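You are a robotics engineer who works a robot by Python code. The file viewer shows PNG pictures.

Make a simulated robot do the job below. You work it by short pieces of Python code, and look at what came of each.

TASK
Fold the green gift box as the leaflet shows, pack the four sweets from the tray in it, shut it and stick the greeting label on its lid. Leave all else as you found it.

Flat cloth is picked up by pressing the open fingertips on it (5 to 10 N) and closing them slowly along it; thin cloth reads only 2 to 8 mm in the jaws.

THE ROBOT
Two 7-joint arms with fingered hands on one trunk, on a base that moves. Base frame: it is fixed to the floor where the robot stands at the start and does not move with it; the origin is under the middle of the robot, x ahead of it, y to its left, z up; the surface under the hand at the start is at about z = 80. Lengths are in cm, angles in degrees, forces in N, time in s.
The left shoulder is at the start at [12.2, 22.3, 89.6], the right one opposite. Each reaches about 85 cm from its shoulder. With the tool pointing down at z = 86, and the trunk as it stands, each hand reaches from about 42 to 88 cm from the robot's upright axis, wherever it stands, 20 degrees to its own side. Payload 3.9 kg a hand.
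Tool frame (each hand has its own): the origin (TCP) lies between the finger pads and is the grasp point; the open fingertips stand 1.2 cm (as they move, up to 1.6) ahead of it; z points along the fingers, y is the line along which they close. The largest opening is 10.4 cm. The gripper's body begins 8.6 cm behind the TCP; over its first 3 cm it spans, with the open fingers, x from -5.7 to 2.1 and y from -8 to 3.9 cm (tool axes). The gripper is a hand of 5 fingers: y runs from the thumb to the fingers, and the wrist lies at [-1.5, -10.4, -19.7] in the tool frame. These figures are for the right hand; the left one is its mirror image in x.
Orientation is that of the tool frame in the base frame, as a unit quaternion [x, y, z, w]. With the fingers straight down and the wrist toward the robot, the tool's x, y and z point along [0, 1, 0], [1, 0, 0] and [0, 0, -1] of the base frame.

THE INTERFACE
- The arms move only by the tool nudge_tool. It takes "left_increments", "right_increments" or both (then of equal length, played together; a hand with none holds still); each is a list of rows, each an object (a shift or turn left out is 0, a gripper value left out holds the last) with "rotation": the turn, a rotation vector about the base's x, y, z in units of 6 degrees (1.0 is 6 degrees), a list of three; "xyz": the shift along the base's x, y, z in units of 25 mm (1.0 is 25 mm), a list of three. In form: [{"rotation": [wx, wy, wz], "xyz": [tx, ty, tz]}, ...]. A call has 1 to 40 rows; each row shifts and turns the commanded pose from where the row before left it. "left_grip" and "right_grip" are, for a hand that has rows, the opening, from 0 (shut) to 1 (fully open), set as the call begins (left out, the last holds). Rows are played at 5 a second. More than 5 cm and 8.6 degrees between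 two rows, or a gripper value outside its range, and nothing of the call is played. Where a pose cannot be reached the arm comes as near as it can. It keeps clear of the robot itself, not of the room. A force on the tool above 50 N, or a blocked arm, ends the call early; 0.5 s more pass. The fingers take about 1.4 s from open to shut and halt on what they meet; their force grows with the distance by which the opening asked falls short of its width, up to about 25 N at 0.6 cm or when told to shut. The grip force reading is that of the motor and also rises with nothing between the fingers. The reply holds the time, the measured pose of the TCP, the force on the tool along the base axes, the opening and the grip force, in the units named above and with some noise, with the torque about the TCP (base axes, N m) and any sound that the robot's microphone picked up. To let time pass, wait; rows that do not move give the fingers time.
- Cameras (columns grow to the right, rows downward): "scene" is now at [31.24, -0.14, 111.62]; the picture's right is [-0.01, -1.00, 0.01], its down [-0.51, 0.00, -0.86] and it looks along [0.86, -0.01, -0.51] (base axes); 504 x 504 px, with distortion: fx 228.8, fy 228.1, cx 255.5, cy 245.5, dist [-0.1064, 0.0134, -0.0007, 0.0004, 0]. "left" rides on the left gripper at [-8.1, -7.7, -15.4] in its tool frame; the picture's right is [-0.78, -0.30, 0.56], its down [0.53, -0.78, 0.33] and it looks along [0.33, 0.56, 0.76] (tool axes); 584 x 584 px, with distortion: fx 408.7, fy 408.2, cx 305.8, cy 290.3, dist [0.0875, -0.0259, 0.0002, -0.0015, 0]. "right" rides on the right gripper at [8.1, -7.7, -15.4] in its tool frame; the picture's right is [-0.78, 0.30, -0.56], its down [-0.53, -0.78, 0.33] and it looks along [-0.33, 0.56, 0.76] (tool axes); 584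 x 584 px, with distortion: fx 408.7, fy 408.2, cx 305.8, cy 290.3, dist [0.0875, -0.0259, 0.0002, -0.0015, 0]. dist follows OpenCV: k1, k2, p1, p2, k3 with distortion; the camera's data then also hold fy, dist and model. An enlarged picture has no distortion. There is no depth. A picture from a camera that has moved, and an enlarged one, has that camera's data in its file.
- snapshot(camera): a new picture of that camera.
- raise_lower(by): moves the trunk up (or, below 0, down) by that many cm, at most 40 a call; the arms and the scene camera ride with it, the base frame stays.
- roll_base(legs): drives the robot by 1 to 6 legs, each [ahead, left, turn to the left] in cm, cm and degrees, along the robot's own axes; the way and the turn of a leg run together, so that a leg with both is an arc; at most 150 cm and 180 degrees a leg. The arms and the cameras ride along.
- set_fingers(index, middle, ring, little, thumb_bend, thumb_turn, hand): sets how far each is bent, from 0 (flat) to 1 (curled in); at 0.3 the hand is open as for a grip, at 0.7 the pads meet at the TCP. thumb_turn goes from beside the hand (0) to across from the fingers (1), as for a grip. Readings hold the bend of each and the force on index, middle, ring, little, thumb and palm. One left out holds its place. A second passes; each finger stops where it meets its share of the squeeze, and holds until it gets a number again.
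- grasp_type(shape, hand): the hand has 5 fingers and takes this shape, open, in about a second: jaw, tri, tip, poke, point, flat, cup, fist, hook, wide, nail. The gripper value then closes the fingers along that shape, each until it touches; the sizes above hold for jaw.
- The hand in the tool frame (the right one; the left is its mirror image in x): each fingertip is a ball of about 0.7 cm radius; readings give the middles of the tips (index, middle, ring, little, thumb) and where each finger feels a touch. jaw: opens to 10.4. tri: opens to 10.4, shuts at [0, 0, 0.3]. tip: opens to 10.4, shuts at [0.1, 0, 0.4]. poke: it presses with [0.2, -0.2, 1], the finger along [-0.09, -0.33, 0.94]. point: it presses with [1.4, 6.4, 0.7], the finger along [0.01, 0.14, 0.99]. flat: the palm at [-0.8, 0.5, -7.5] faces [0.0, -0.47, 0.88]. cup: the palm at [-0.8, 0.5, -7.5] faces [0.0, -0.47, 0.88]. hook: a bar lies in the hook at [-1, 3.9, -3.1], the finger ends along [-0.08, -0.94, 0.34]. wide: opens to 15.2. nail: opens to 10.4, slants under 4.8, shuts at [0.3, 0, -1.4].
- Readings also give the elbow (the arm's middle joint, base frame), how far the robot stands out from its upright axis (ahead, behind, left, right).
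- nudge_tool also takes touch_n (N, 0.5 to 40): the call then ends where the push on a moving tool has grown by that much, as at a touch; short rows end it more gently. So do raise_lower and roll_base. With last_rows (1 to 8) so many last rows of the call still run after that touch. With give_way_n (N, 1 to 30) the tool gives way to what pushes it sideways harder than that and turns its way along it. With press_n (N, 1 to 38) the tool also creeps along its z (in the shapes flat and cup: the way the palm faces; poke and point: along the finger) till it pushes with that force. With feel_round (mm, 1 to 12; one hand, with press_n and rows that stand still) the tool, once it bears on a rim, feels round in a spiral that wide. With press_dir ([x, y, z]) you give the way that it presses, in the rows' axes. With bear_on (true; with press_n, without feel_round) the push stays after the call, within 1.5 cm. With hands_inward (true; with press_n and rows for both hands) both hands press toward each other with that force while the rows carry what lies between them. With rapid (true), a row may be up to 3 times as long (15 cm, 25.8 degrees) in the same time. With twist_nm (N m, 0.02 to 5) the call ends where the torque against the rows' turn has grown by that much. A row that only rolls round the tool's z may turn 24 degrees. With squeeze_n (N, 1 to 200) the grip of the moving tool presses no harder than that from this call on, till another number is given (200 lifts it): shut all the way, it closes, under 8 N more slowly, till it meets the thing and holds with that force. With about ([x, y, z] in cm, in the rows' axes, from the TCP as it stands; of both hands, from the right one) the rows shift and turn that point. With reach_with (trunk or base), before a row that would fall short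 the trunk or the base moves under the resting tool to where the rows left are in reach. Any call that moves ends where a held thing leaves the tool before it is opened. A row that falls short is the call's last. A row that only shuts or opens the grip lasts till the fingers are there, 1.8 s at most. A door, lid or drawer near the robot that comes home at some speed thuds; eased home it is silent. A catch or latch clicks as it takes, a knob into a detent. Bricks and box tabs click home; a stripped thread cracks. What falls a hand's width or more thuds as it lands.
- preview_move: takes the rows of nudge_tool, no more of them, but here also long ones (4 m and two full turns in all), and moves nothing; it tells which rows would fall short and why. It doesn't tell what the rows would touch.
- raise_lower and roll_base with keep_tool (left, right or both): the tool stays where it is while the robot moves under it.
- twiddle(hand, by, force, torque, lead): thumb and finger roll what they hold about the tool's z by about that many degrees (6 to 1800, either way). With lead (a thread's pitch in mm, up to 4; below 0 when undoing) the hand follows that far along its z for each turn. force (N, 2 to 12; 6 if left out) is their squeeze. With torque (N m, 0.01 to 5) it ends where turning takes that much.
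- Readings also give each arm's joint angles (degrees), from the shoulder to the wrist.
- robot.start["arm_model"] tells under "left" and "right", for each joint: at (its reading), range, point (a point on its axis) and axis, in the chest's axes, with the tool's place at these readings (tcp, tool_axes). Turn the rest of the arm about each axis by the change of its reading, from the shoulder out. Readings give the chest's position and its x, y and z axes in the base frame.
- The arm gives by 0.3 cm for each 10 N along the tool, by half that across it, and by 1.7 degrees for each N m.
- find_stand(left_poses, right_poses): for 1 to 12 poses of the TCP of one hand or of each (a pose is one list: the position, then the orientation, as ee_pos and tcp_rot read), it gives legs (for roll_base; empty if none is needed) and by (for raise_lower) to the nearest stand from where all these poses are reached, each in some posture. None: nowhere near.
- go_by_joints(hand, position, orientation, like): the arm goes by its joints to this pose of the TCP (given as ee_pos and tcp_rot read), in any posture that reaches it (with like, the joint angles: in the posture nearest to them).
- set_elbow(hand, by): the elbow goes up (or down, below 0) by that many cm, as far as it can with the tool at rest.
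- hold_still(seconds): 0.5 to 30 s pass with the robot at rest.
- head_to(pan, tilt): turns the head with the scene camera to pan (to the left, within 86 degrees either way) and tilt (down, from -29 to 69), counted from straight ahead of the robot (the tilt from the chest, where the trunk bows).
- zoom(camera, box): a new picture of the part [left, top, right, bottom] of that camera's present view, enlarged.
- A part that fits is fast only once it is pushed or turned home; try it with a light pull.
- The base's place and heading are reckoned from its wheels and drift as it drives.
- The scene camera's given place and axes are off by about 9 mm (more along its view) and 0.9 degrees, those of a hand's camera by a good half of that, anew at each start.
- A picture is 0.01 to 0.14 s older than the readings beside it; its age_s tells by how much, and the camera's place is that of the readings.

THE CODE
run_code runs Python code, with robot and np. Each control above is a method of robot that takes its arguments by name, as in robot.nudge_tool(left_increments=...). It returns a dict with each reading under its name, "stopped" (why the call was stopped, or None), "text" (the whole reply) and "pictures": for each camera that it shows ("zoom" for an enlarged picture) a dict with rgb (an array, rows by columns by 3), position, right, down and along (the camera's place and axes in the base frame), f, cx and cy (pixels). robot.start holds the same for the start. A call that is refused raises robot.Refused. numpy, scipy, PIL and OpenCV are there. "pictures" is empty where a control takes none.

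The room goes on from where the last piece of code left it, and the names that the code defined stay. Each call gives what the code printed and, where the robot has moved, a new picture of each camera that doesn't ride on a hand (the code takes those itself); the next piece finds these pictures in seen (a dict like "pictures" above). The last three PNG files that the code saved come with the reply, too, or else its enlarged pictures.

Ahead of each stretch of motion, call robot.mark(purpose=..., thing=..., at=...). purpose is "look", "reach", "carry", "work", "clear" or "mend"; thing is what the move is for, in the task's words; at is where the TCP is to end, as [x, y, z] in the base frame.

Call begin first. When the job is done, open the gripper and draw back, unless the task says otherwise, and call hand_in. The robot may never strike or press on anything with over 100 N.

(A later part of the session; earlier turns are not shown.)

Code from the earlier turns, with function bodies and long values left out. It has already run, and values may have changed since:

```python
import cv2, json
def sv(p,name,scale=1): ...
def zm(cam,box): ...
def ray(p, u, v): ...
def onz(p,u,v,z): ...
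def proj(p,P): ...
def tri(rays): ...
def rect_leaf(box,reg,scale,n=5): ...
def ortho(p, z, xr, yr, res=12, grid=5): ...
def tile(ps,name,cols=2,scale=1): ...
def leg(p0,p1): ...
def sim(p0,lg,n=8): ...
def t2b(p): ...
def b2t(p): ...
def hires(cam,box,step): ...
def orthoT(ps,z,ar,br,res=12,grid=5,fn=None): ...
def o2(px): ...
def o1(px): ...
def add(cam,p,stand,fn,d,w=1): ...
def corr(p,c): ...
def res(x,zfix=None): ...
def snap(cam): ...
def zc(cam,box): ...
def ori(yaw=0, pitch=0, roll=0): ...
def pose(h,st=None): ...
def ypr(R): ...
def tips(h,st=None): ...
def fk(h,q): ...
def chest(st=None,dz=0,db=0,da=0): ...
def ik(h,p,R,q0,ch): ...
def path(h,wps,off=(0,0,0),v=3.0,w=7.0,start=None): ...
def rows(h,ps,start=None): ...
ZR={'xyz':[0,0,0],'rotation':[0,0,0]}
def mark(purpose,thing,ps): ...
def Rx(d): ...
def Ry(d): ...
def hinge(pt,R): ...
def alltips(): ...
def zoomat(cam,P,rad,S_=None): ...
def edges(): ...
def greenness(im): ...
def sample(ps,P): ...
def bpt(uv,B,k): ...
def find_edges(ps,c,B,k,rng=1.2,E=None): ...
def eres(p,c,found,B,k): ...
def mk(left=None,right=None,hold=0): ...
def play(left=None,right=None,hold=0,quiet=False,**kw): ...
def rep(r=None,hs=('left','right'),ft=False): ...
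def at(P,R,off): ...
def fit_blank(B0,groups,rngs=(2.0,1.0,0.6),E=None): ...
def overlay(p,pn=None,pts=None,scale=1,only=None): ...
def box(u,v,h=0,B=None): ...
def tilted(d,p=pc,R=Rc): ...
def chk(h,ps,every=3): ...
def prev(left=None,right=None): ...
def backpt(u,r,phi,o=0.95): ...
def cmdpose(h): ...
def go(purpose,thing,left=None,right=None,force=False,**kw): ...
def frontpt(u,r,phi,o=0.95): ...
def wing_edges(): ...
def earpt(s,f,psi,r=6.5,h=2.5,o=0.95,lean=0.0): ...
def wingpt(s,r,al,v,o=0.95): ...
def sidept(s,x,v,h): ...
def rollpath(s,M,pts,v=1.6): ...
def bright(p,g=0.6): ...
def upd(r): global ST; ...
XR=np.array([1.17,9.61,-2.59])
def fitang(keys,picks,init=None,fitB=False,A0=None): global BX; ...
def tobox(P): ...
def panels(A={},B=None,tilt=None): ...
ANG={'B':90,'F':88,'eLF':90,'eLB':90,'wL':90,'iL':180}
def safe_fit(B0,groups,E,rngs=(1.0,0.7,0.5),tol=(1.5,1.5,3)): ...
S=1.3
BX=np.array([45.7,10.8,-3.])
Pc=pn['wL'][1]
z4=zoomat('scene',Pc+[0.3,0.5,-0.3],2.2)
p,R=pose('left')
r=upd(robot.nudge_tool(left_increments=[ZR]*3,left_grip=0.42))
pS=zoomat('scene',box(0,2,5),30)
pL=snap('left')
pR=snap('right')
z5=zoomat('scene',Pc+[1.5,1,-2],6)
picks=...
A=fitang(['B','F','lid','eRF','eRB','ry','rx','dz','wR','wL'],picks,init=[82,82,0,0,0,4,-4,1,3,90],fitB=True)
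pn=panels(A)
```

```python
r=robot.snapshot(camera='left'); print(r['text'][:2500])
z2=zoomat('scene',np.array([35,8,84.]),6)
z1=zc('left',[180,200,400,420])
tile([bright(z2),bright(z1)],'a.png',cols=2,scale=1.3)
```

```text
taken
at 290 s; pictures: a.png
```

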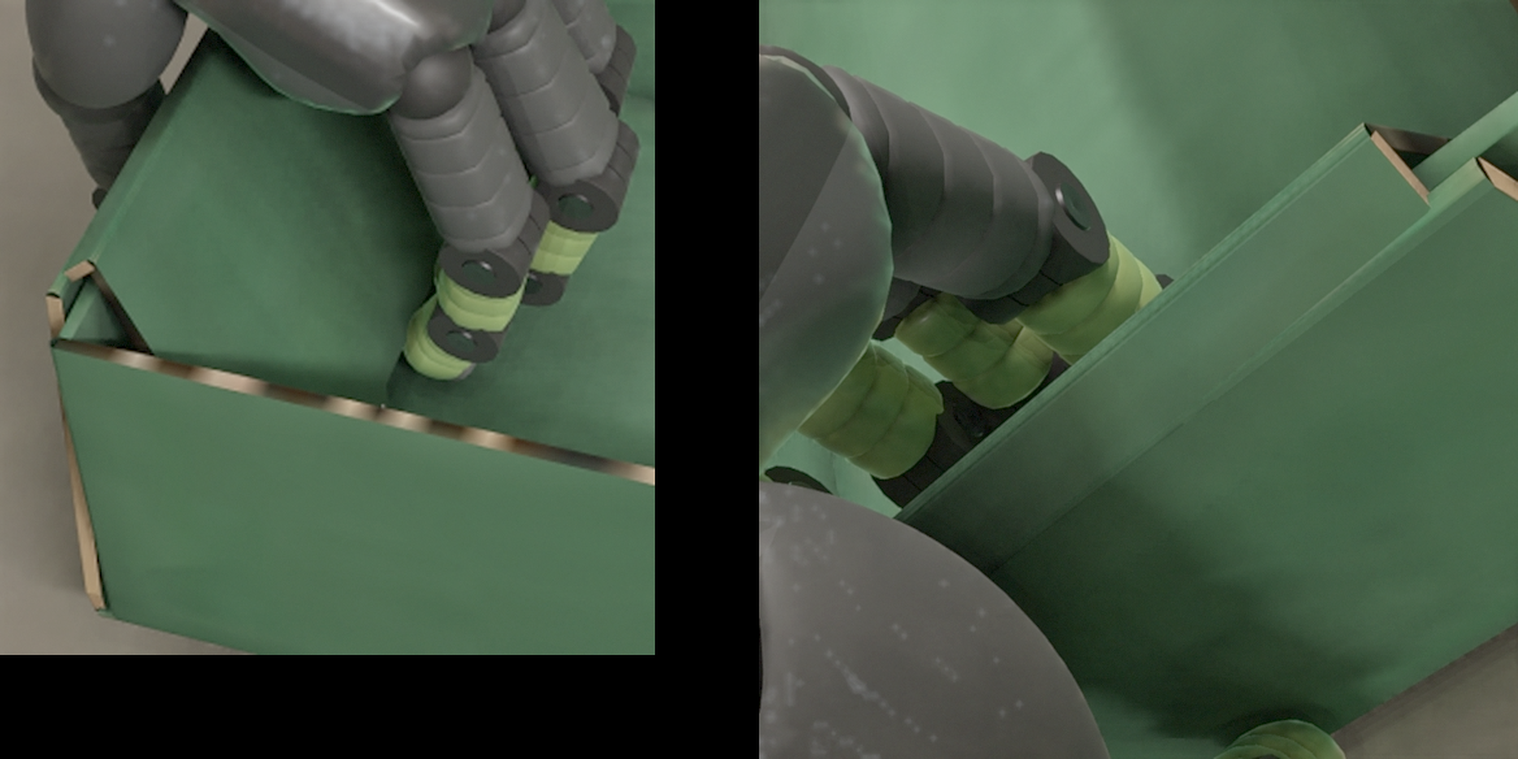

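```python
th=BX[2]; print(BX, th)
pl,Rl=pose('left')
L=[(pl,Rl)]*2+path('left',[(sidept(-1,1.9,-0.3,5.0),ori(-90+th),0.6)])
Rr=path('right',[((66.5,13,87),ori(72,-13),2.0),((64,4,94),ori(60,-10),3.0),((53,-4.5,94),ori(45,-6),3.0),(box(-3.5,-13.5,7),ori(32,-5),2.6)],off=XR)
chk('right',Rr,4)
r=go('mend','green gift box',left=L,right=Rr,left_grip=0.58); rep(r,ft=True)
pS=zoomat('scene',box(0,2,5),30); pL=snap('left'); pR=snap('right')
z5=zoomat('scene',box(-10,-4,4),8)
tile([pS,pL,pR,bright(z5)],'a.png',cols=2,scale=1.3)
```

```text
[44.94  8.84 -7.85] -7.846169685282627
   0 [ 94.  56. -93.  83. 108. -70. -49.] 0.0 elb [ 94. -15. 109.] wr [ 82.  12. 107.]
   4 [100.  72. -89. 111. 104. -71. -24.] 0.0 elb [ 98. -23. 110.] wr [ 81.   1. 113.]
   8 [102.  75. -86. 138.  91. -67.  14.] 0.0 elb [ 99. -25. 111.] wr [ 73. -10. 114.]
   12 [ 114.   50. -104.  144.   75.  -63.   58.] 2.51 elb [ 92. -14. 116.] wr [ 62. -13. 111.]
   16 [ 102.   22. -103.  143.   52.  -80.   96.] 0.0 elb [ 78.  -4. 112.] wr [ 52. -18. 106.]
NOT MOVED: ['right hand would fall short: row 10, 11, 12, 13, 14, 15, 17 (row 10: joint 4 at its end (1 is at the shoulder); short by 2.4 cm and 2.0 degrees; the last pose is in reach with the trunk moved by 5.0 cm; with reach_with the robot looks for a place from which the rows are in reach)']
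Traceback (most recent call last):
  File "code88", line 6, in <module>
    r=go('mend','green gift box',left=L,right=Rr,left_grip=0.58); rep(r,ft=True)
  File "code33", line 10, in go
    print('NOT MOVED:',[l for l in t.split('\n') if 'fingertips at' not in l]); raise SystemExit
                                                                                ^^^^^^^^^^^^^^^^
SystemExit
at 290 s; pictures: scene
```

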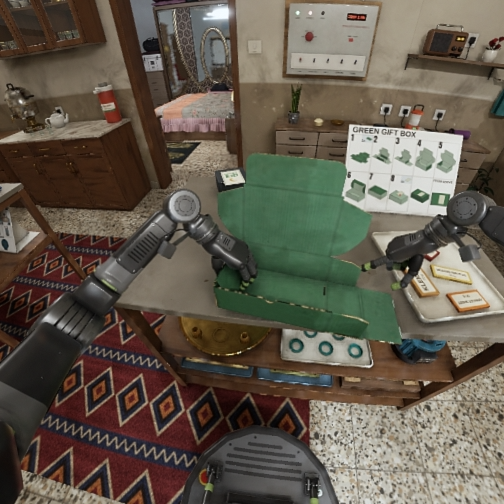

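```python
Rr=path('right',[((66.3,12.5,87.5),ori(72,-17),2.0),((62,5,93.5),ori(62,-24),3.0),((49,-1.5,93.5),ori(50,-25),3.0),(box(-4.5,-12.3,8.5),ori(45,-22),2.6)],off=XR)
chk('right',Rr,4)
r=go('mend','green gift box',left=L,right=Rr,left_grip=0.58); rep(r,ft=True)
pS=zoomat('scene',box(0,2,5),30); pL=snap('left'); pR=snap('right')
z5=zoomat('scene',box(-10,-4,4),8)
tile([pS,pL,pR,bright(z5)],'a.png',cols=2,scale=1.3)
```

```text
0 [ 95.  55. -93.  82. 107. -71. -49.] 0.0 elb [ 93. -15. 109.] wr [ 81.  13. 107.]
   4 [103.  61. -93. 101. 102. -79. -26.] 0.0 elb [ 95. -18. 112.] wr [ 77.   6. 114.]
   8 [111.  56. -93. 120. 101. -82.   7.] 0.0 elb [ 94. -16. 115.] wr [ 68.  -1. 117.]
   12 [113.  40. -94. 128.  97. -78.  40.] 0.0 elb [ 87. -10. 117.] wr [ 57.  -7. 116.]
   16 [108.  24. -96. 126.  86. -74.  59.] 0.0 elb [ 79.  -5. 116.] wr [ 49.  -9. 112.]
t 294.4 stopped: None
  left p [34.73  9.98 85.5 ] ypr [-98.    0.5   0.1] F [ 0.2 -0.   0.6] w 6.23 ff [0.1, 0.0, 0.0, 0.1, 0.1, 0.1] q [ 60.  28. -41.  86.  86. -93. -54.]
  right p [46.65 -8.94 89.97] ypr [ 45.2 -21.8  -0.2] F [0.7 1.  0.3] w 7.34 ff [0.0, 0.0, 0.0, 0.1, 0.0, 0.0] q [109.  24. -98. 127.  85. -72.  60.]
t 294.4 stopped: None
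  left p [34.73  9.98 85.5 ] ypr [-98.    0.5   0.1] F [ 0.2 -0.   0.6] w 6.23 ff [0.1, 0.0, 0.0, 0.1, 0.1, 0.1] q [ 60.  28. -41.  86.  86. -93. -54.]
   tips [[38.43, 8.82, 85.21], [38.62, 10.56, 85.08], [38.89, 12.03, 85.55], [39.26, 13.55, 86.72], [30.99, 10.48, 85.18]] [0.46, 0.47, 0.47, 0.47, 0.47, 1.0]
  right p [46.65 -8.94 89.97] ypr [ 45.2 -21.8  -0.2] F [0.7 1.  0.3] w 7.34 ff [0.0, 0.0, 0.0, 0.1, 0.0, 0.0] q [109.  24. -98. 127.  85. -72.  60.]
   tips [[38.91, -2.96, 88.76], [46.77, -7.81, 95.03], [47.85, -6.78, 95.49], [48.44, -5.92, 95.99], [42.49, -10.62, 90.84]] [0.0, 0.95, 0.95, 0.95, 0.86, 0.67]
at 294 s; pictures: scene, a.png
```

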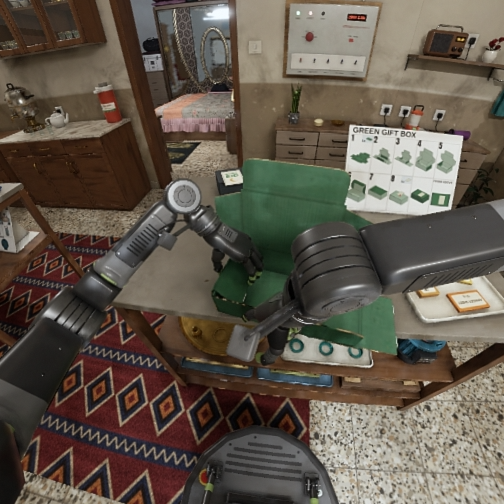

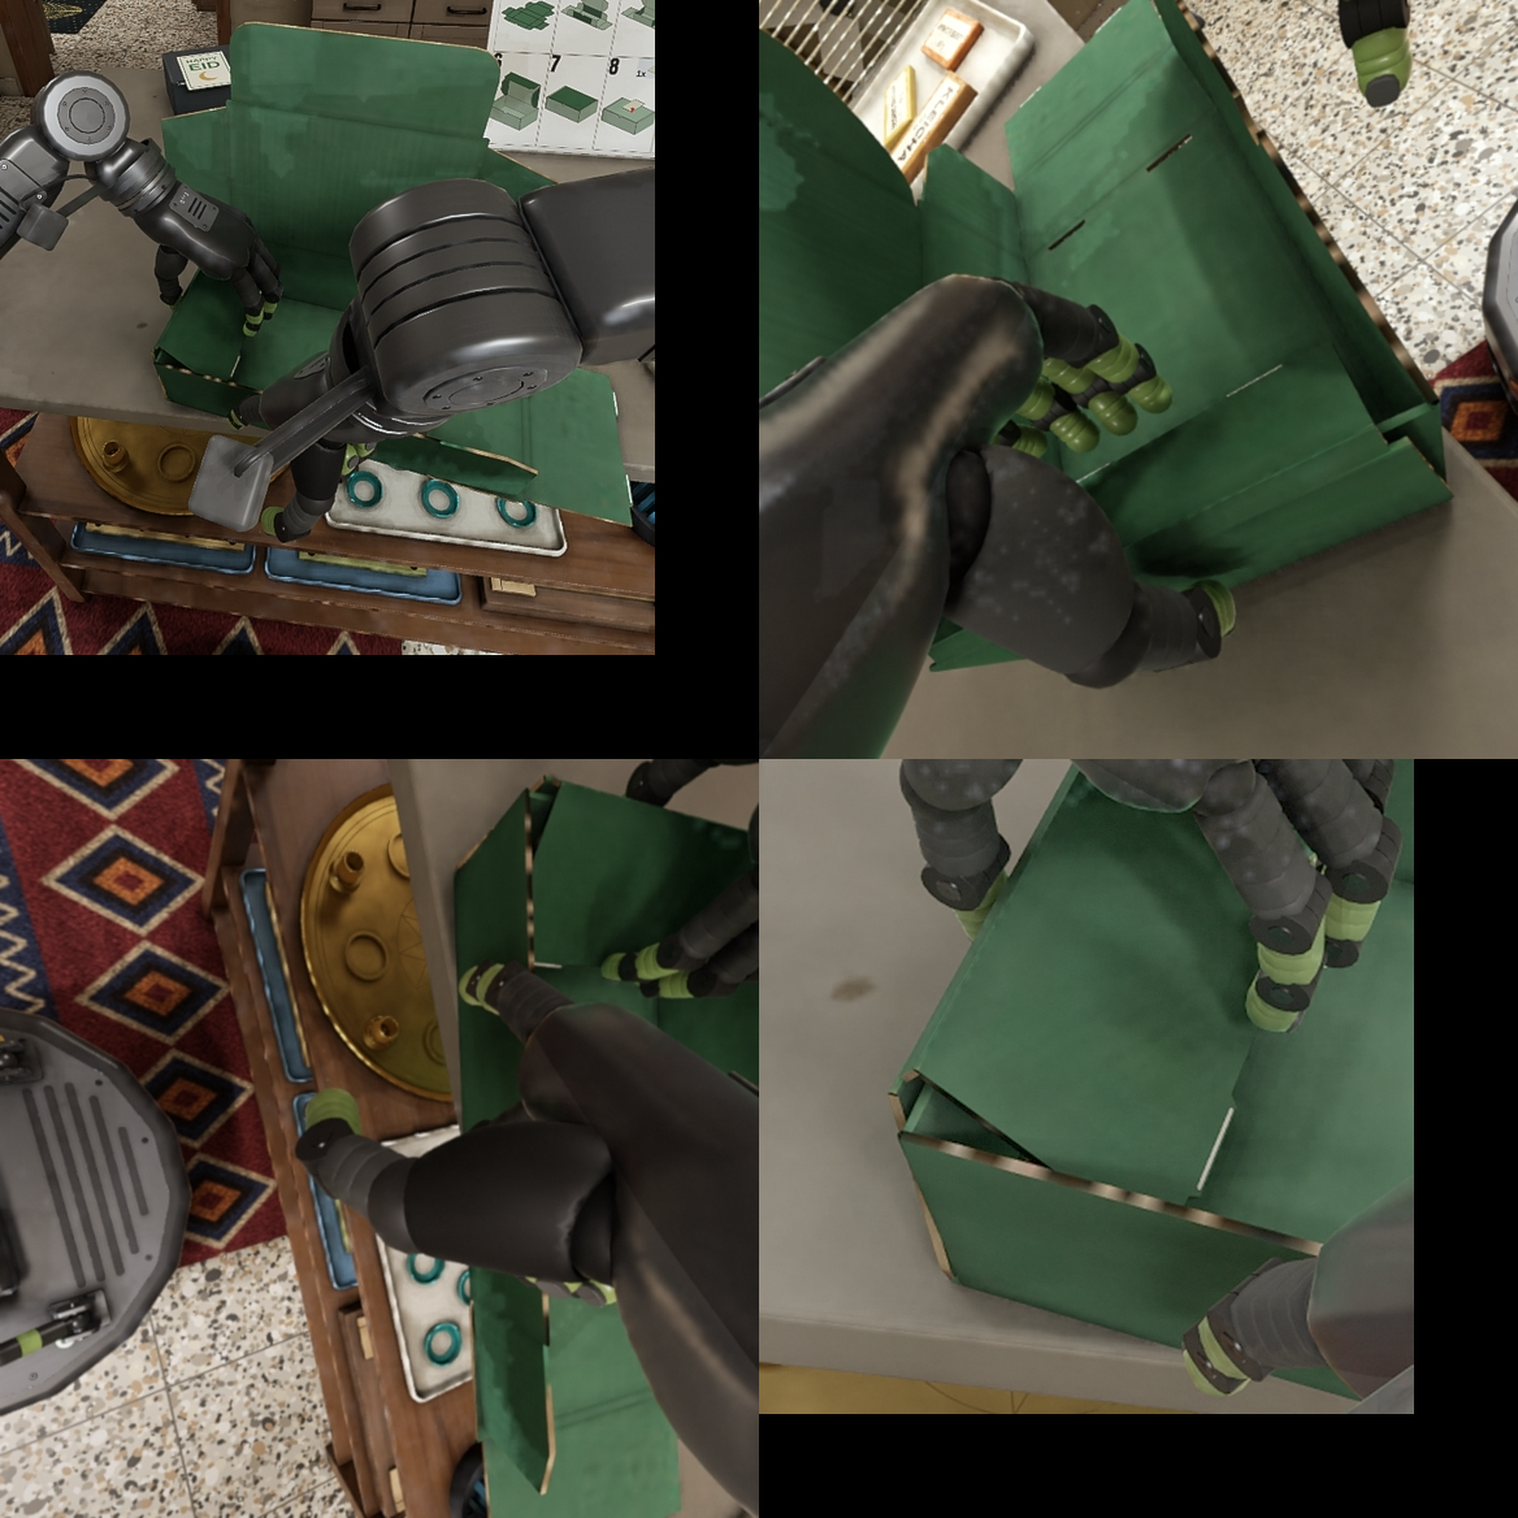

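```python
picks=[(pS,S,0,0,'F',3,(157,364)),(pS,S,0,0,'F',0,(169,399)),(pS,S,0,0,'eRF',2,(537,475)),(pS,S,0,0,'dL',4,(163,118)),
(pS,S,0,0,'iR',2,(610,378)),(pS,S,0,0,'iR',1,(629,525)),
(pR,S,0,759,'F',3,(528,790)),(pR,S,0,759,'F',0,(456,872)),(pR,S,0,759,'eRF',2,(545,1493)),
(pL,S,759,0,'sRB',2,(1050,249)),(pL,S,759,0,'sRB',1,(1083,221)),(pL,S,759,0,'sRF',1,(1148,170)),(pL,S,759,0,'sRF',2,(1190,137)),(pL,S,759,0,'wL',0,(1452,495)),(pL,S,759,0,'wL',1,(1404,436)),(pL,S,759,0,'F',3,(1438,402)),(pL,S,759,0,'eRB',2,(929,153)),
(z5,S,759,759,'F',3,(903,1137)),(z5,S,759,759,'F',0,(952,1279)),(z5,S,759,759,'wL',1,(896,1095))]
A=fitang(['B','F','lid','eRF','eRB','wR','wL'],picks,init=[82,82,0,0,0,0,90],fitB=True)
A['iL']=140
pn=panels(A); print(pn['base'])
tile([overlay(p,pn,None,1.3) for p in (pS,pL,pR,bright(z5))],'a.png',cols=2)
```

```text
{'B': 97.1, 'F': 84.3, 'lid': -21.5, 'eRF': 5.9, 'eRB': -13.9, 'wR': 0.4, 'wL': 88.1} [ 44.66   8.42 -10.64] res [ 4.  4.  6.  2.  3.  2. 10. 10.  5.  3.  2.  4.  5.  8.  9. 12.  2.  9.  9.  7.]
[[31.06  2.69 80.25]
 [55.25 -1.85 80.25]
 [58.25 14.14 80.25]
 [34.06 18.69 80.25]]
at 294 s; pictures: a.png
```

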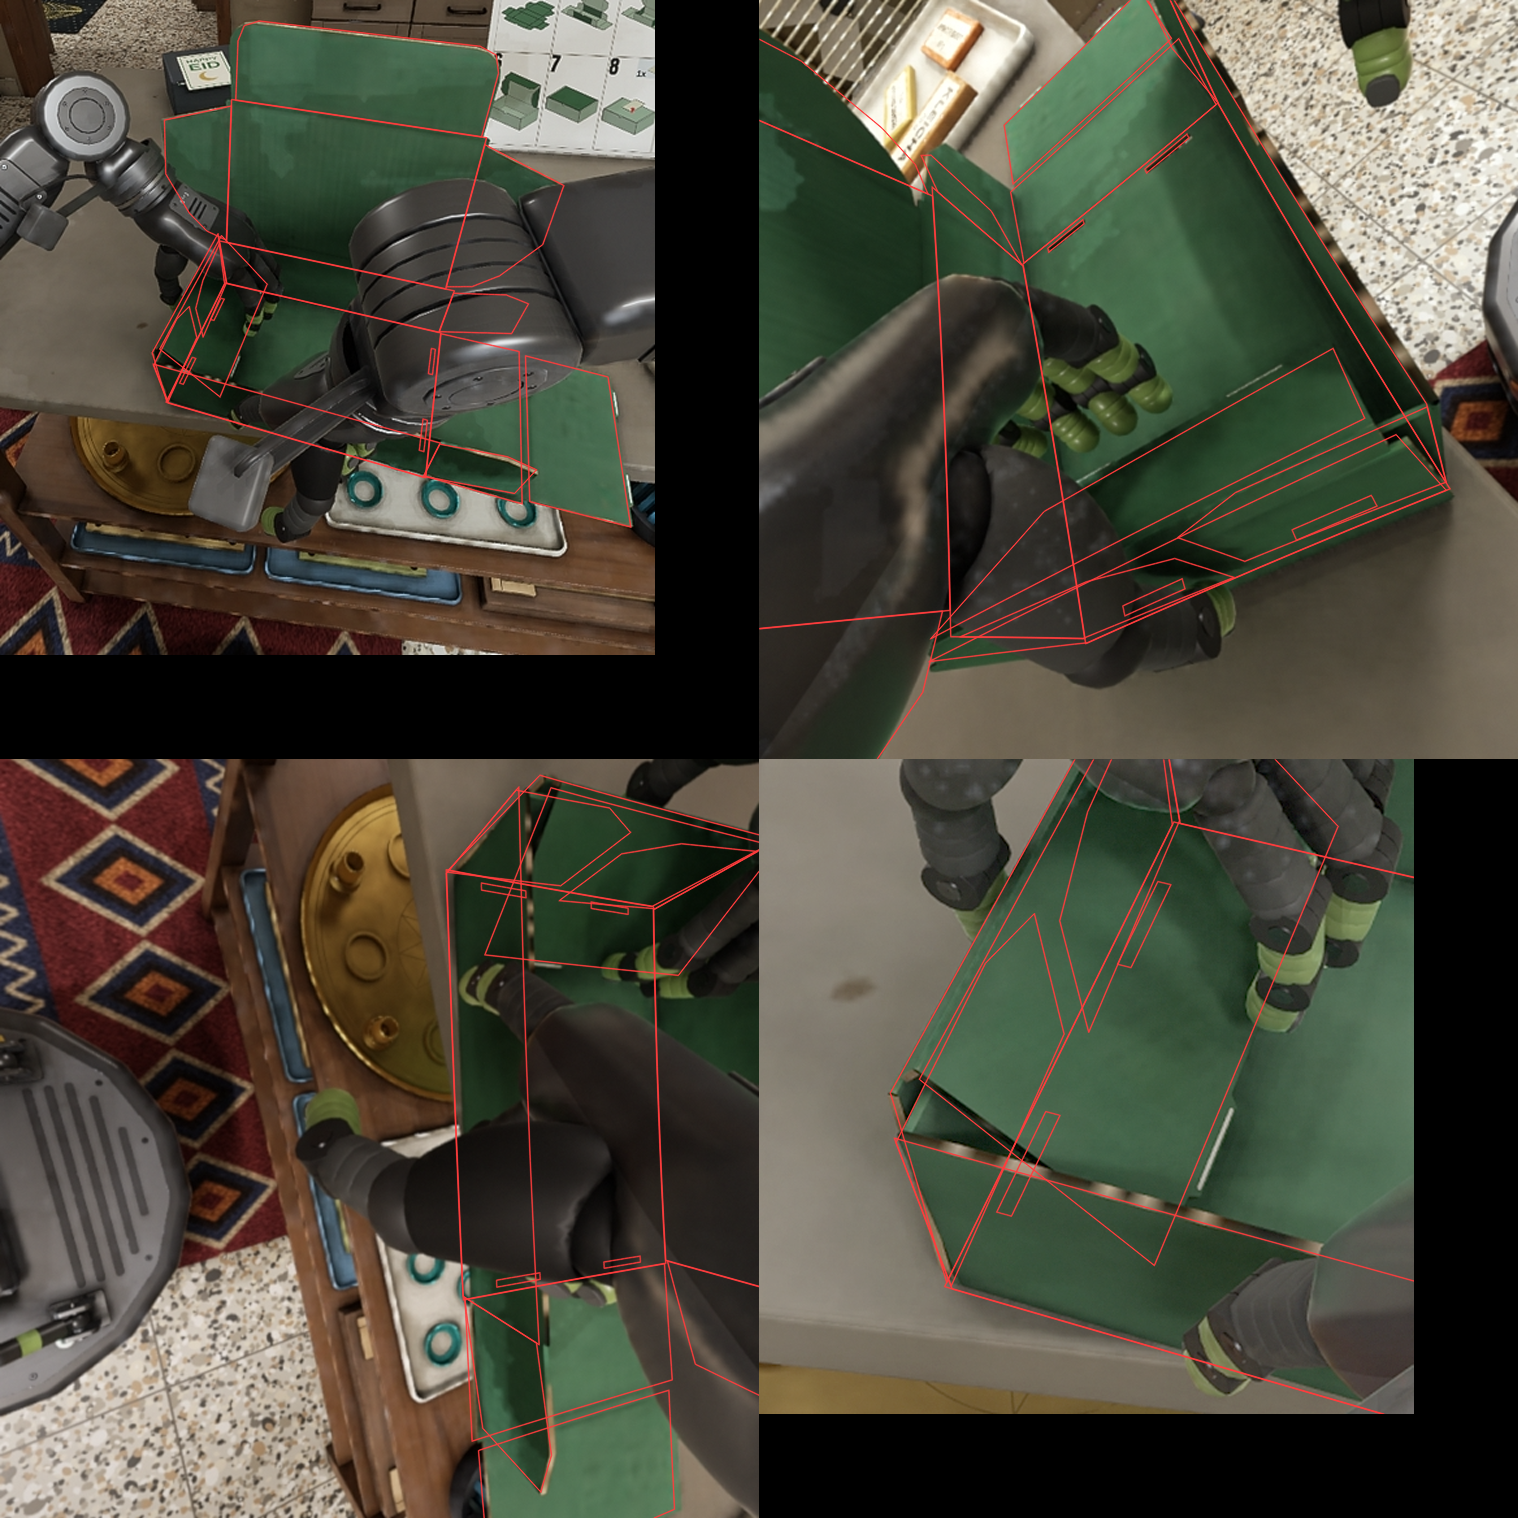

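```python
ANG.update(lid=-1,eRB=-2)
zz=zc('left',[60,60,260,260]); zs=zoomat('scene',box(0,9,22),22)
A=fitang(['B','F','eRF','wR','wL'],picks,init=[85,85,0,0,90],fitB=True); A['iL']=138
pn=panels(A)
tile([overlay(p,pn,None,1.3) for p in (bright(zz),zs)]+[cv2.resize(p['rgb'],None,fx=1.3,fy=1.3) for p in (bright(zz),zs)],'a.png',cols=2)
```

```text
{'B': 84.7, 'F': 84.5, 'eRF': 5.6, 'wR': 0.2, 'wL': 88.0} [ 44.65   8.43 -10.55] res [ 4.  4.  6.  1.  3.  1. 10. 10.  5.  3.  2.  4.  5.  8.  8. 12.  7.  9. 10.  7.]
at 294 s; pictures: a.png
```

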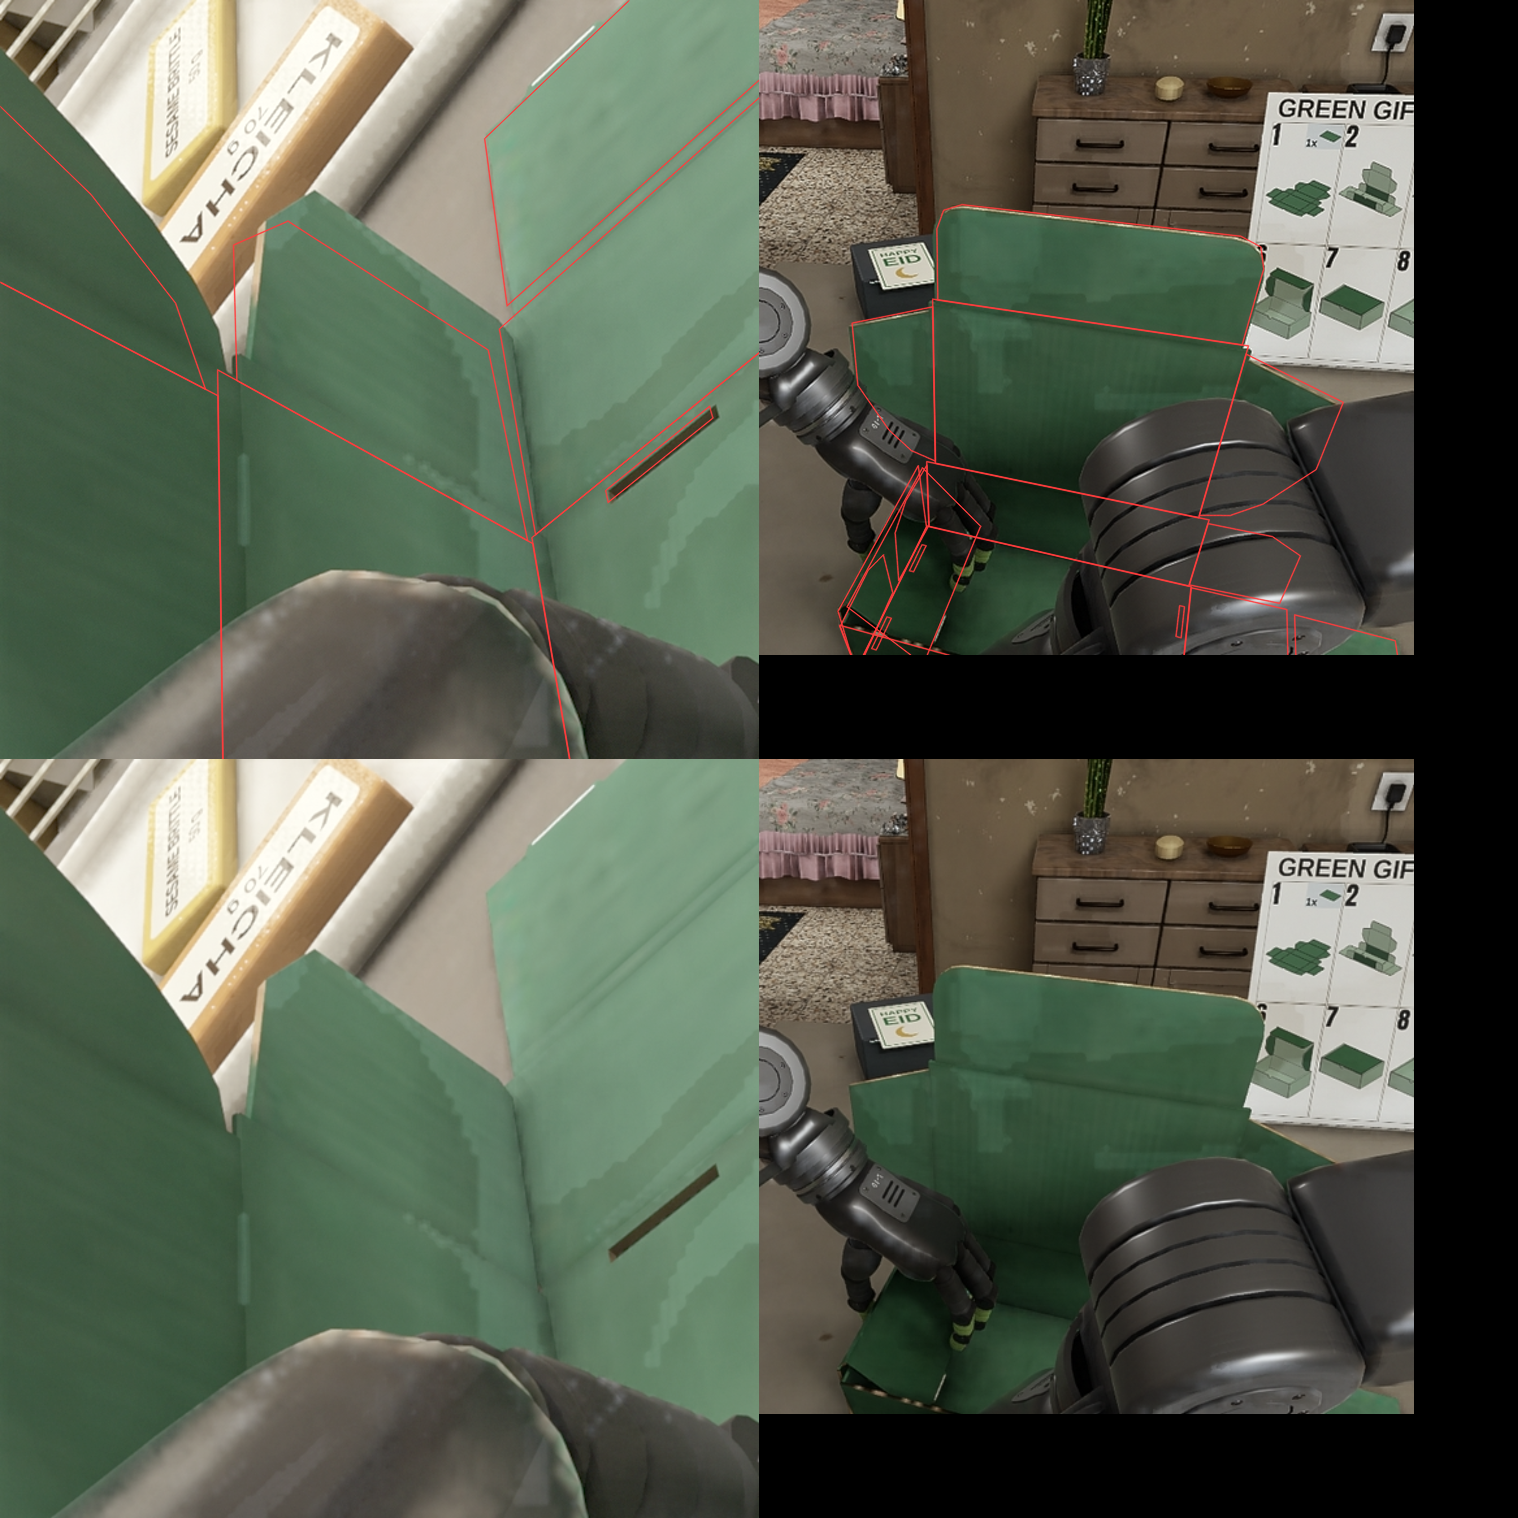

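```python
th=BX[2]
L=path('left',[(sidept(-1,1.35,-0.5,4.5),ori(-90+th),0.25)])
Rr=path('right',[(box(-8,-9.9,6.3),ori(45,-22),1.2)],off=XR)
r=go('work','green gift box',left=L,right=Rr,left_grip=0.29,hold=1); 
L=path('left',[(sidept(-1,1.3,-0.5,4.3),ori(-90+th),0.25)])
Rr=path('right',[(box(-8,-8.9,6.3),ori(45,-22),0.3)],off=XR)
r=go('work','green gift box',left=L,right=Rr,hold=1); rep(r,ft=True)
pL=snap('left'); pR=snap('right')
z5=zoomat('scene',box(-10,-4,4),8); z6=zoomat('left',box(-12,-7,7),3)
tile([bright(z6),pL,pR,bright(z5)],'a.png',cols=2,scale=1.3)
```

```text
t 296.1 stopped: None
  left p [33.85  9.9  84.78] ypr [-100.3    0.2    0. ] F [-0.5 -0.3  0.3] w 2.62 ff [2.4, 0.5, 0.4, 0.1, 3.6, 0.0] q [ 60.  28. -41.  85.  87. -94. -57.]
  right p [42.8  -5.97 87.86] ypr [ 45.1 -22.2   0. ] F [ 0.2 -0.6 -0.3] w 7.34 ff [0.1, 0.1, 0.0, 0.1, 0.0, 0.0] q [ 107.   17. -100.  117.   84.  -70.   57.]
t 297.7 stopped: None
  left p [33.7   9.9  84.48] ypr [-100.3   -0.3   -0.1] F [0.6 0.3 0. ] w 2.18 ff [0.1, 0.5, 0.0, 0.0, 0.6, 0.0] q [ 60.  28. -42.  85.  87. -94. -57.]
  right p [42.98 -5.1  87.81] ypr [ 44.9 -22.1   0. ] F [ 0.1  0.  -0.8] w 7.53 ff [0.8, 0.0, 0.0, 0.0, 0.0, 0.1] q [ 107.   17. -100.  115.   85.  -70.   55.]
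t 297.7 stopped: None
  left p [33.7   9.9  84.48] ypr [-100.3   -0.3   -0.1] F [0.6 0.3 0. ] w 2.18 ff [0.1, 0.5, 0.0, 0.0, 0.6, 0.0] q [ 60.  28. -42.  85.  87. -94. -57.]
   tips [[35.38, 8.92, 84.14], [35.68, 10.69, 84.08], [35.86, 12.25, 84.4], [35.84, 13.76, 85.68], [31.76, 10.27, 84.19]] [0.62, 0.61, 0.63, 0.66, 0.61, 1.0]
  right p [42.98 -5.1  87.81] ypr [ 44.9 -22.1   0. ] F [ 0.1  0.  -0.8] w 7.53 ff [0.8, 0.0, 0.0, 0.0, 0.0, 0.1] q [ 107.   17. -100.  115.   85.  -70.   55.]
   tips [[35.37, 1.28, 86.53], [43.1, -3.93, 92.86], [44.19, -2.9, 93.32], [44.78, -2.05, 93.81], [38.82, -6.75, 88.69]] [0.0, 0.95, 0.95, 0.95, 0.86, 0.67]
at 298 s; pictures: scene, a.png
```

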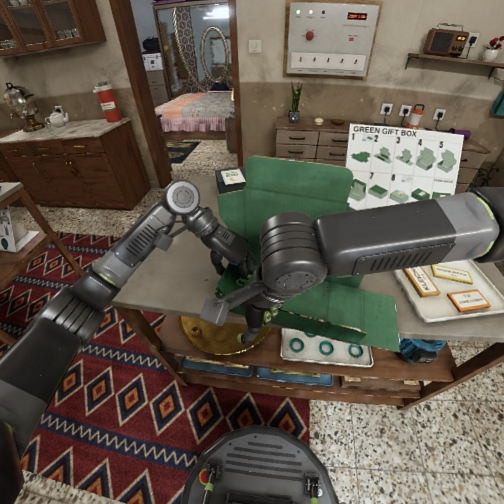

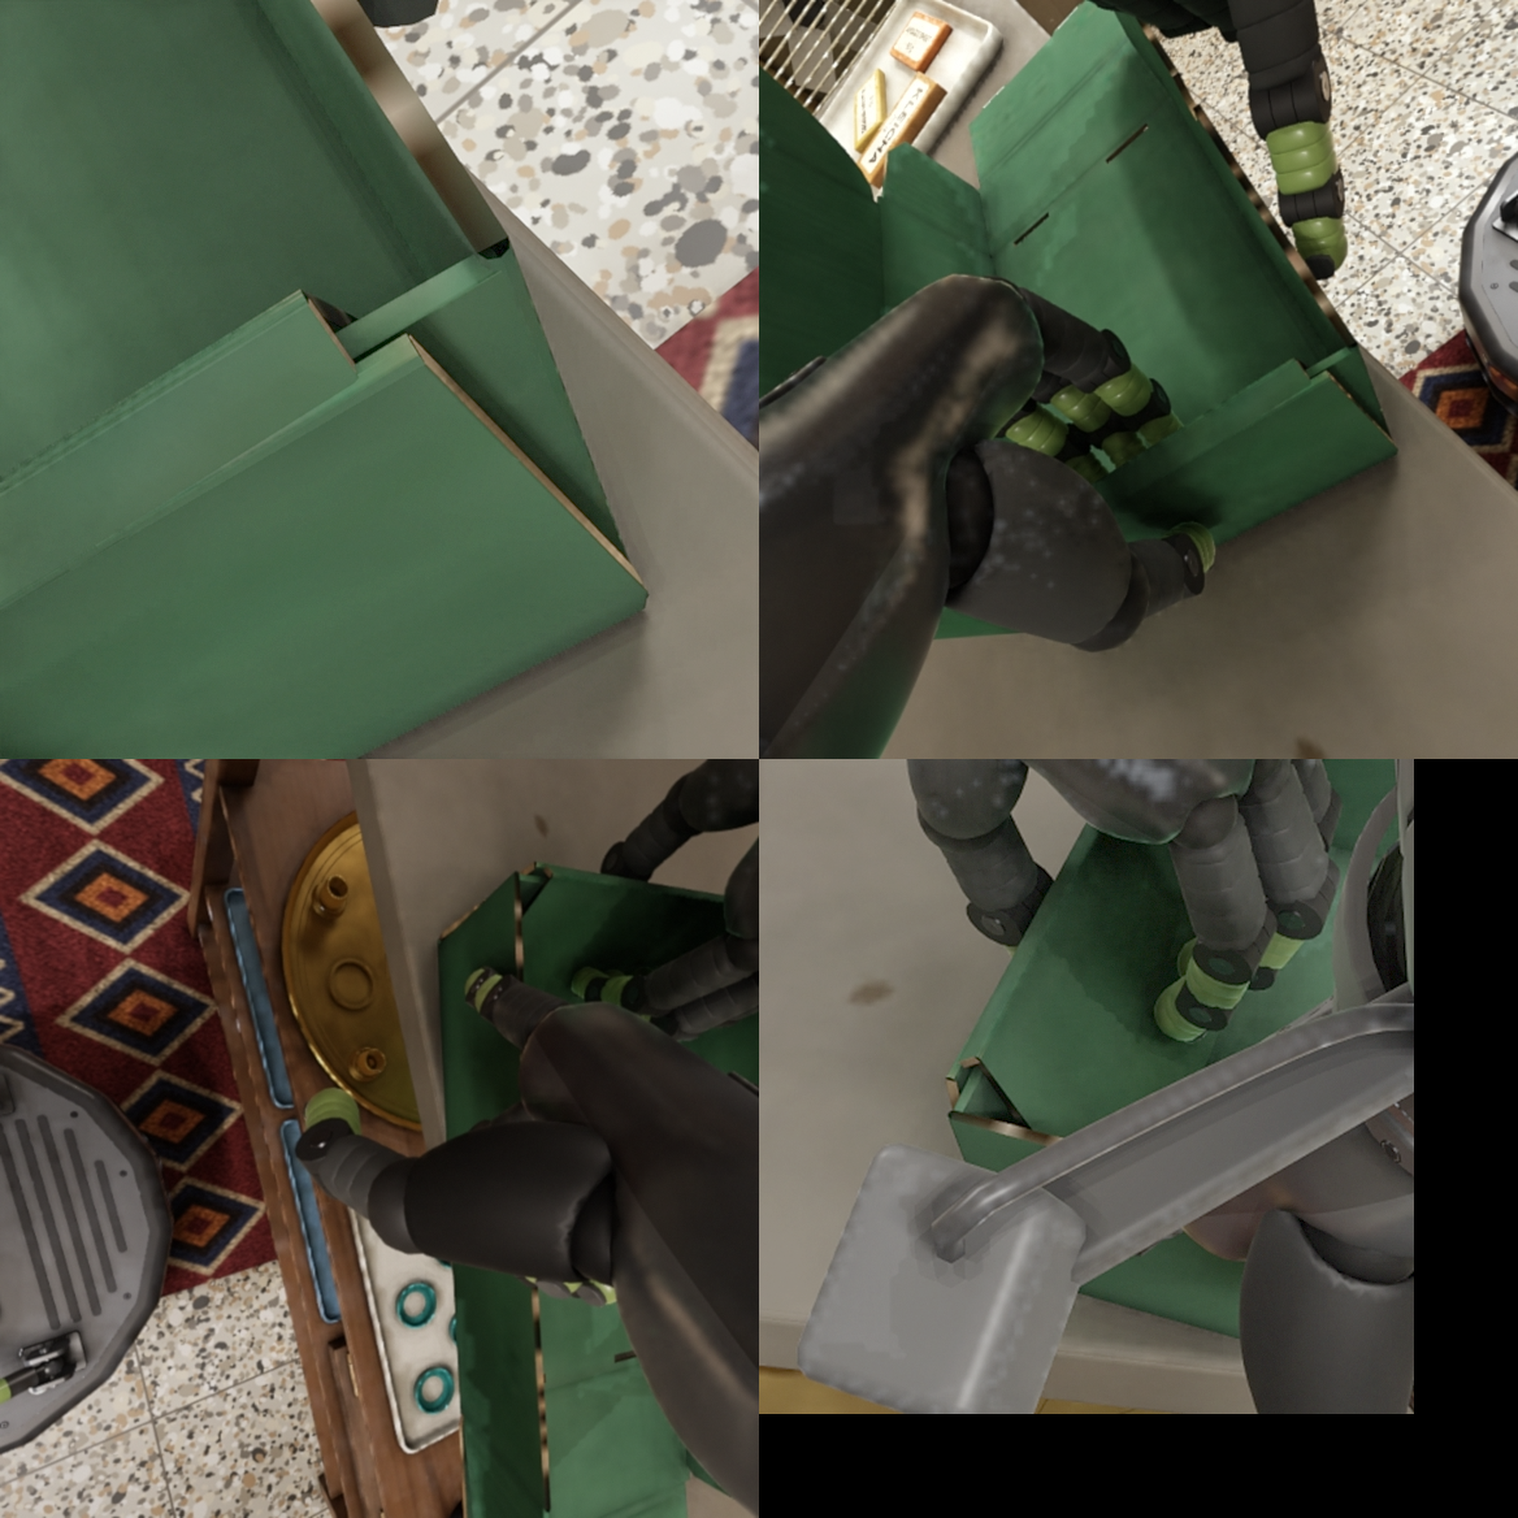

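```python
picks=[(pL,S,759,0,'sRB',2,(1015,243)),(pL,S,759,0,'sRB',1,(1047,214)),(pL,S,759,0,'sRF',1,(1107,160)),(pL,S,759,0,'sRF',2,(1146,126)),(z6,S,0,0,'wL',0,(645,603)),(z6,S,0,0,'wL',1,(420,345)),(z6,S,0,0,'F',3,(497,250)),
(pR,S,0,759,'F',3,(517,874)),(pR,S,0,759,'F',0,(441,939)),(pR,S,0,759,'wL',1,(536,864)),(z5,S,759,759,'F',3,(953,1115)),(z5,S,759,759,'wL',1,(951,1078))]
A=fitang(['F','wL'],picks,init=[85,90],fitB=True); A['iL']=160
pn=panels(A)
tile([overlay(p,pn,None,1.3) for p in (bright(z6),pL,pR,bright(z5))],'a.png',cols=2)
```

```text
{'F': 85.2, 'wL': 88.2} [ 45.     9.03 -10.25] res [ 1.  1.  1.  1. 29.  2.  3. 13. 12. 14. 16. 20.]
at 298 s; pictures: a.png
```

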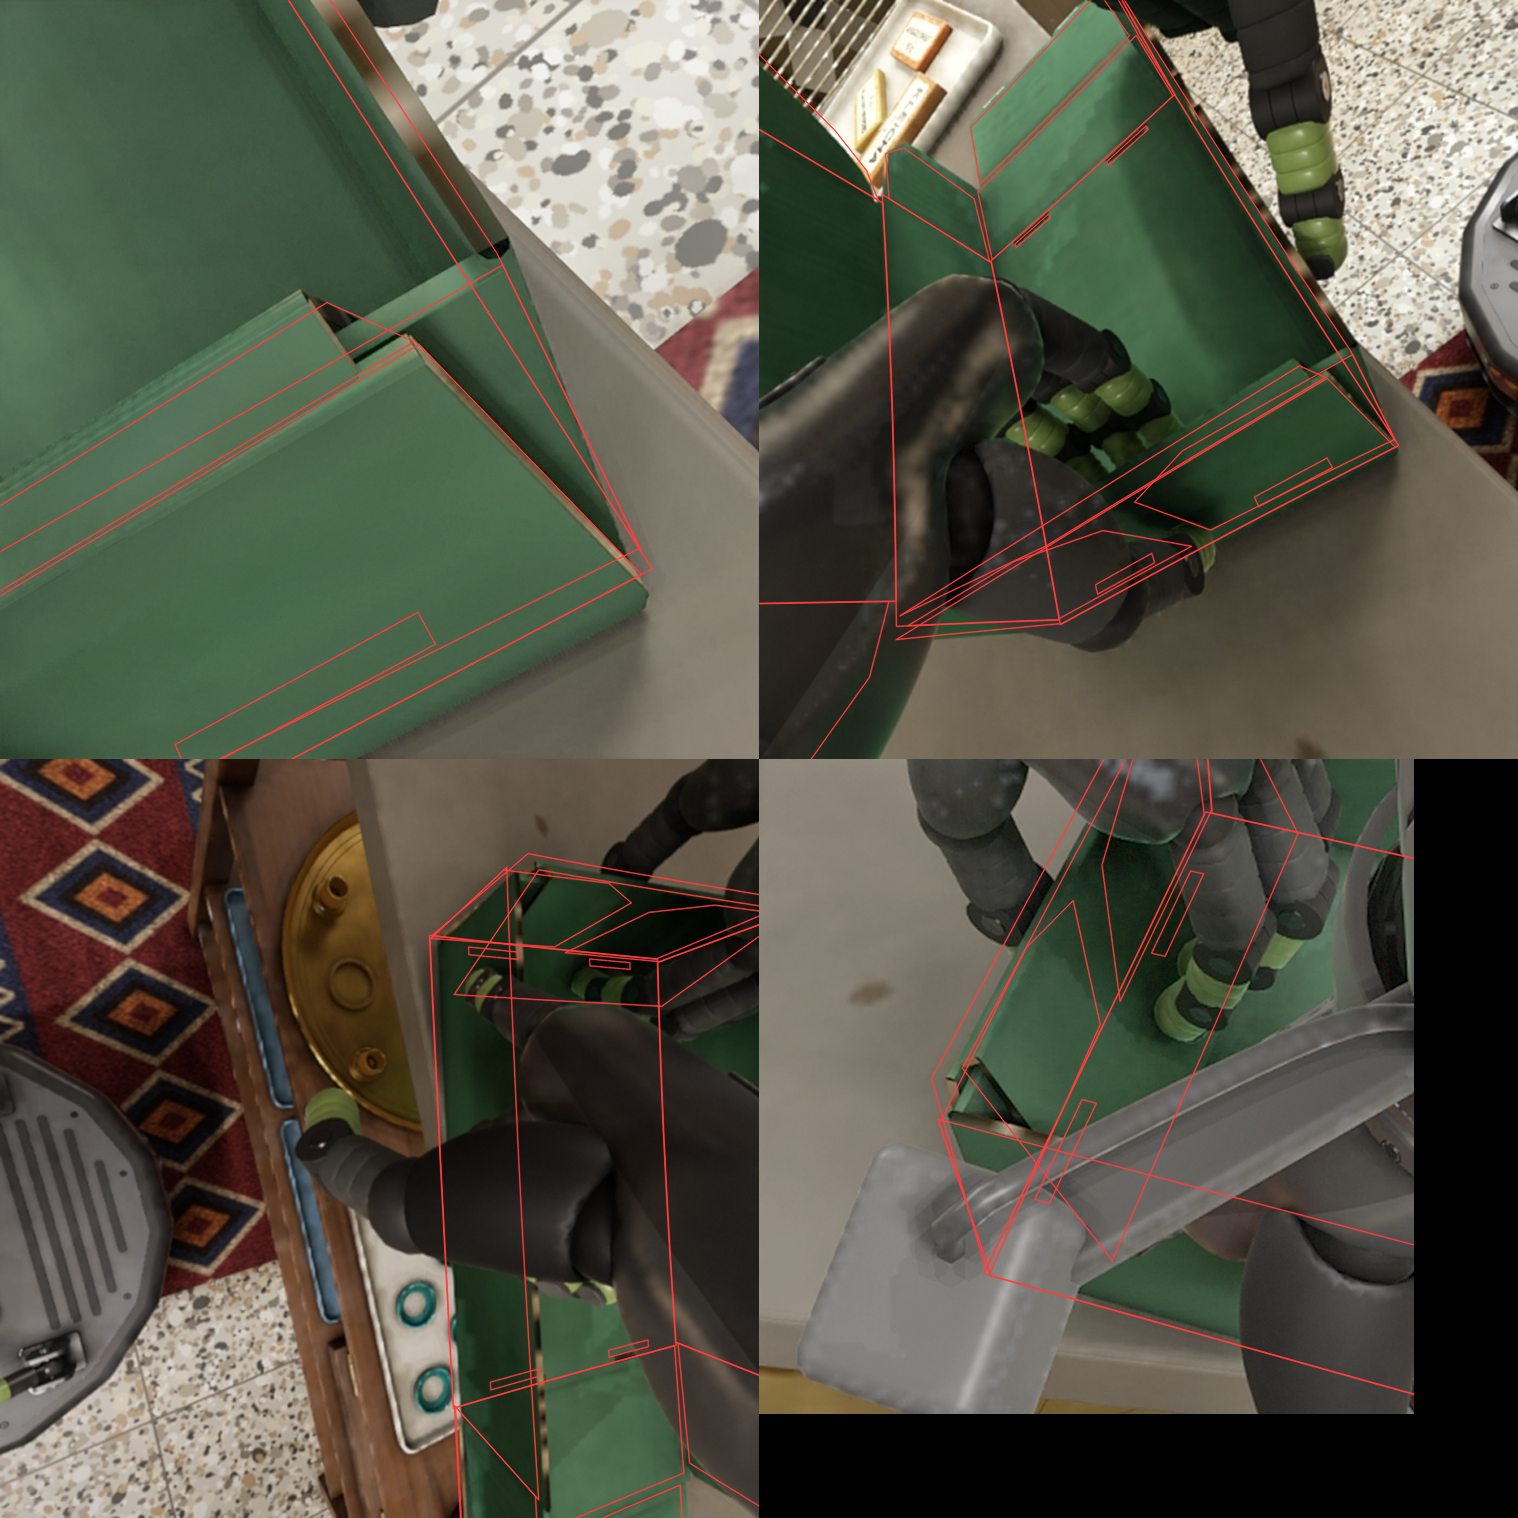

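```python
th=BX[2]; print(tobox(tips('right')[0]), tobox(pose('left')[0]))
L=path('left',[(sidept(-1,0.6,-1.1,3.8),ori(-90+th),0.15)])
Rr=path('right',[(box(-8.2,-8.8,6.3),ori(45,-22),0.2)],off=XR)
r=go('work','green gift box',left=L,right=Rr,left_grip=0,squeeze_n=10,hold=3); rep(r,ft=True)
pL=snap('left'); pR=snap('right')
z5=zoomat('scene',box(-10,-4,4),8); z6=zoomat('left',box(-12,-7,7),3)
tile([bright(z6),pL,pR,bright(z5)],'a.png',cols=2,scale=1.3)
```

```text
[-8.1  -9.35  6.28] [-11.28  -1.16   4.23]
t 299.9 stopped: None
  left p [33.38 10.05 84.01] ypr [-100.2   -0.4    0.1] F [1.3 2.6 0.1] w 1.42 ff [4.2, 1.2, 0.0, 0.0, 4.8, 0.0] q [ 60.  28. -41.  84.  87. -94. -58.]
  right p [43.23 -4.45 87.86] ypr [ 45.1 -22.2   0.1] F [-0.8 -2.5  0.8] w 7.69 ff [2.6, 0.0, 0.0, 0.1, 0.1, 0.0] q [ 107.   18. -100.  114.   85.  -70.   53.]
t 299.9 stopped: None
  left p [33.38 10.05 84.01] ypr [-100.2   -0.4    0.1] F [1.3 2.6 0.1] w 1.42 ff [4.2, 1.2, 0.0, 0.0, 4.8, 0.0] q [ 60.  28. -41.  84.  87. -94. -58.]
   tips [[34.37, 9.3, 83.72], [34.69, 10.94, 83.72], [34.97, 12.51, 84.07], [35.21, 14.0, 85.19], [32.42, 10.25, 83.93]] [0.67, 0.68, 0.67, 0.69, 0.64, 1.0]
  right p [43.23 -4.45 87.86] ypr [ 45.1 -22.2   0.1] F [-0.8 -2.5  0.8] w 7.69 ff [2.6, 0.0, 0.0, 0.1, 0.1, 0.0] q [ 107.   18. -100.  114.   85.  -70.   53.]
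   tips [[35.31, 1.81, 86.56], [43.33, -3.28, 92.91], [44.42, -2.24, 93.36], [45.01, -1.38, 93.86], [39.26, -6.24, 88.73]] [0.0, 0.95, 0.95, 0.95, 0.84, 0.68]
at 300 s; pictures: scene, a.png
```

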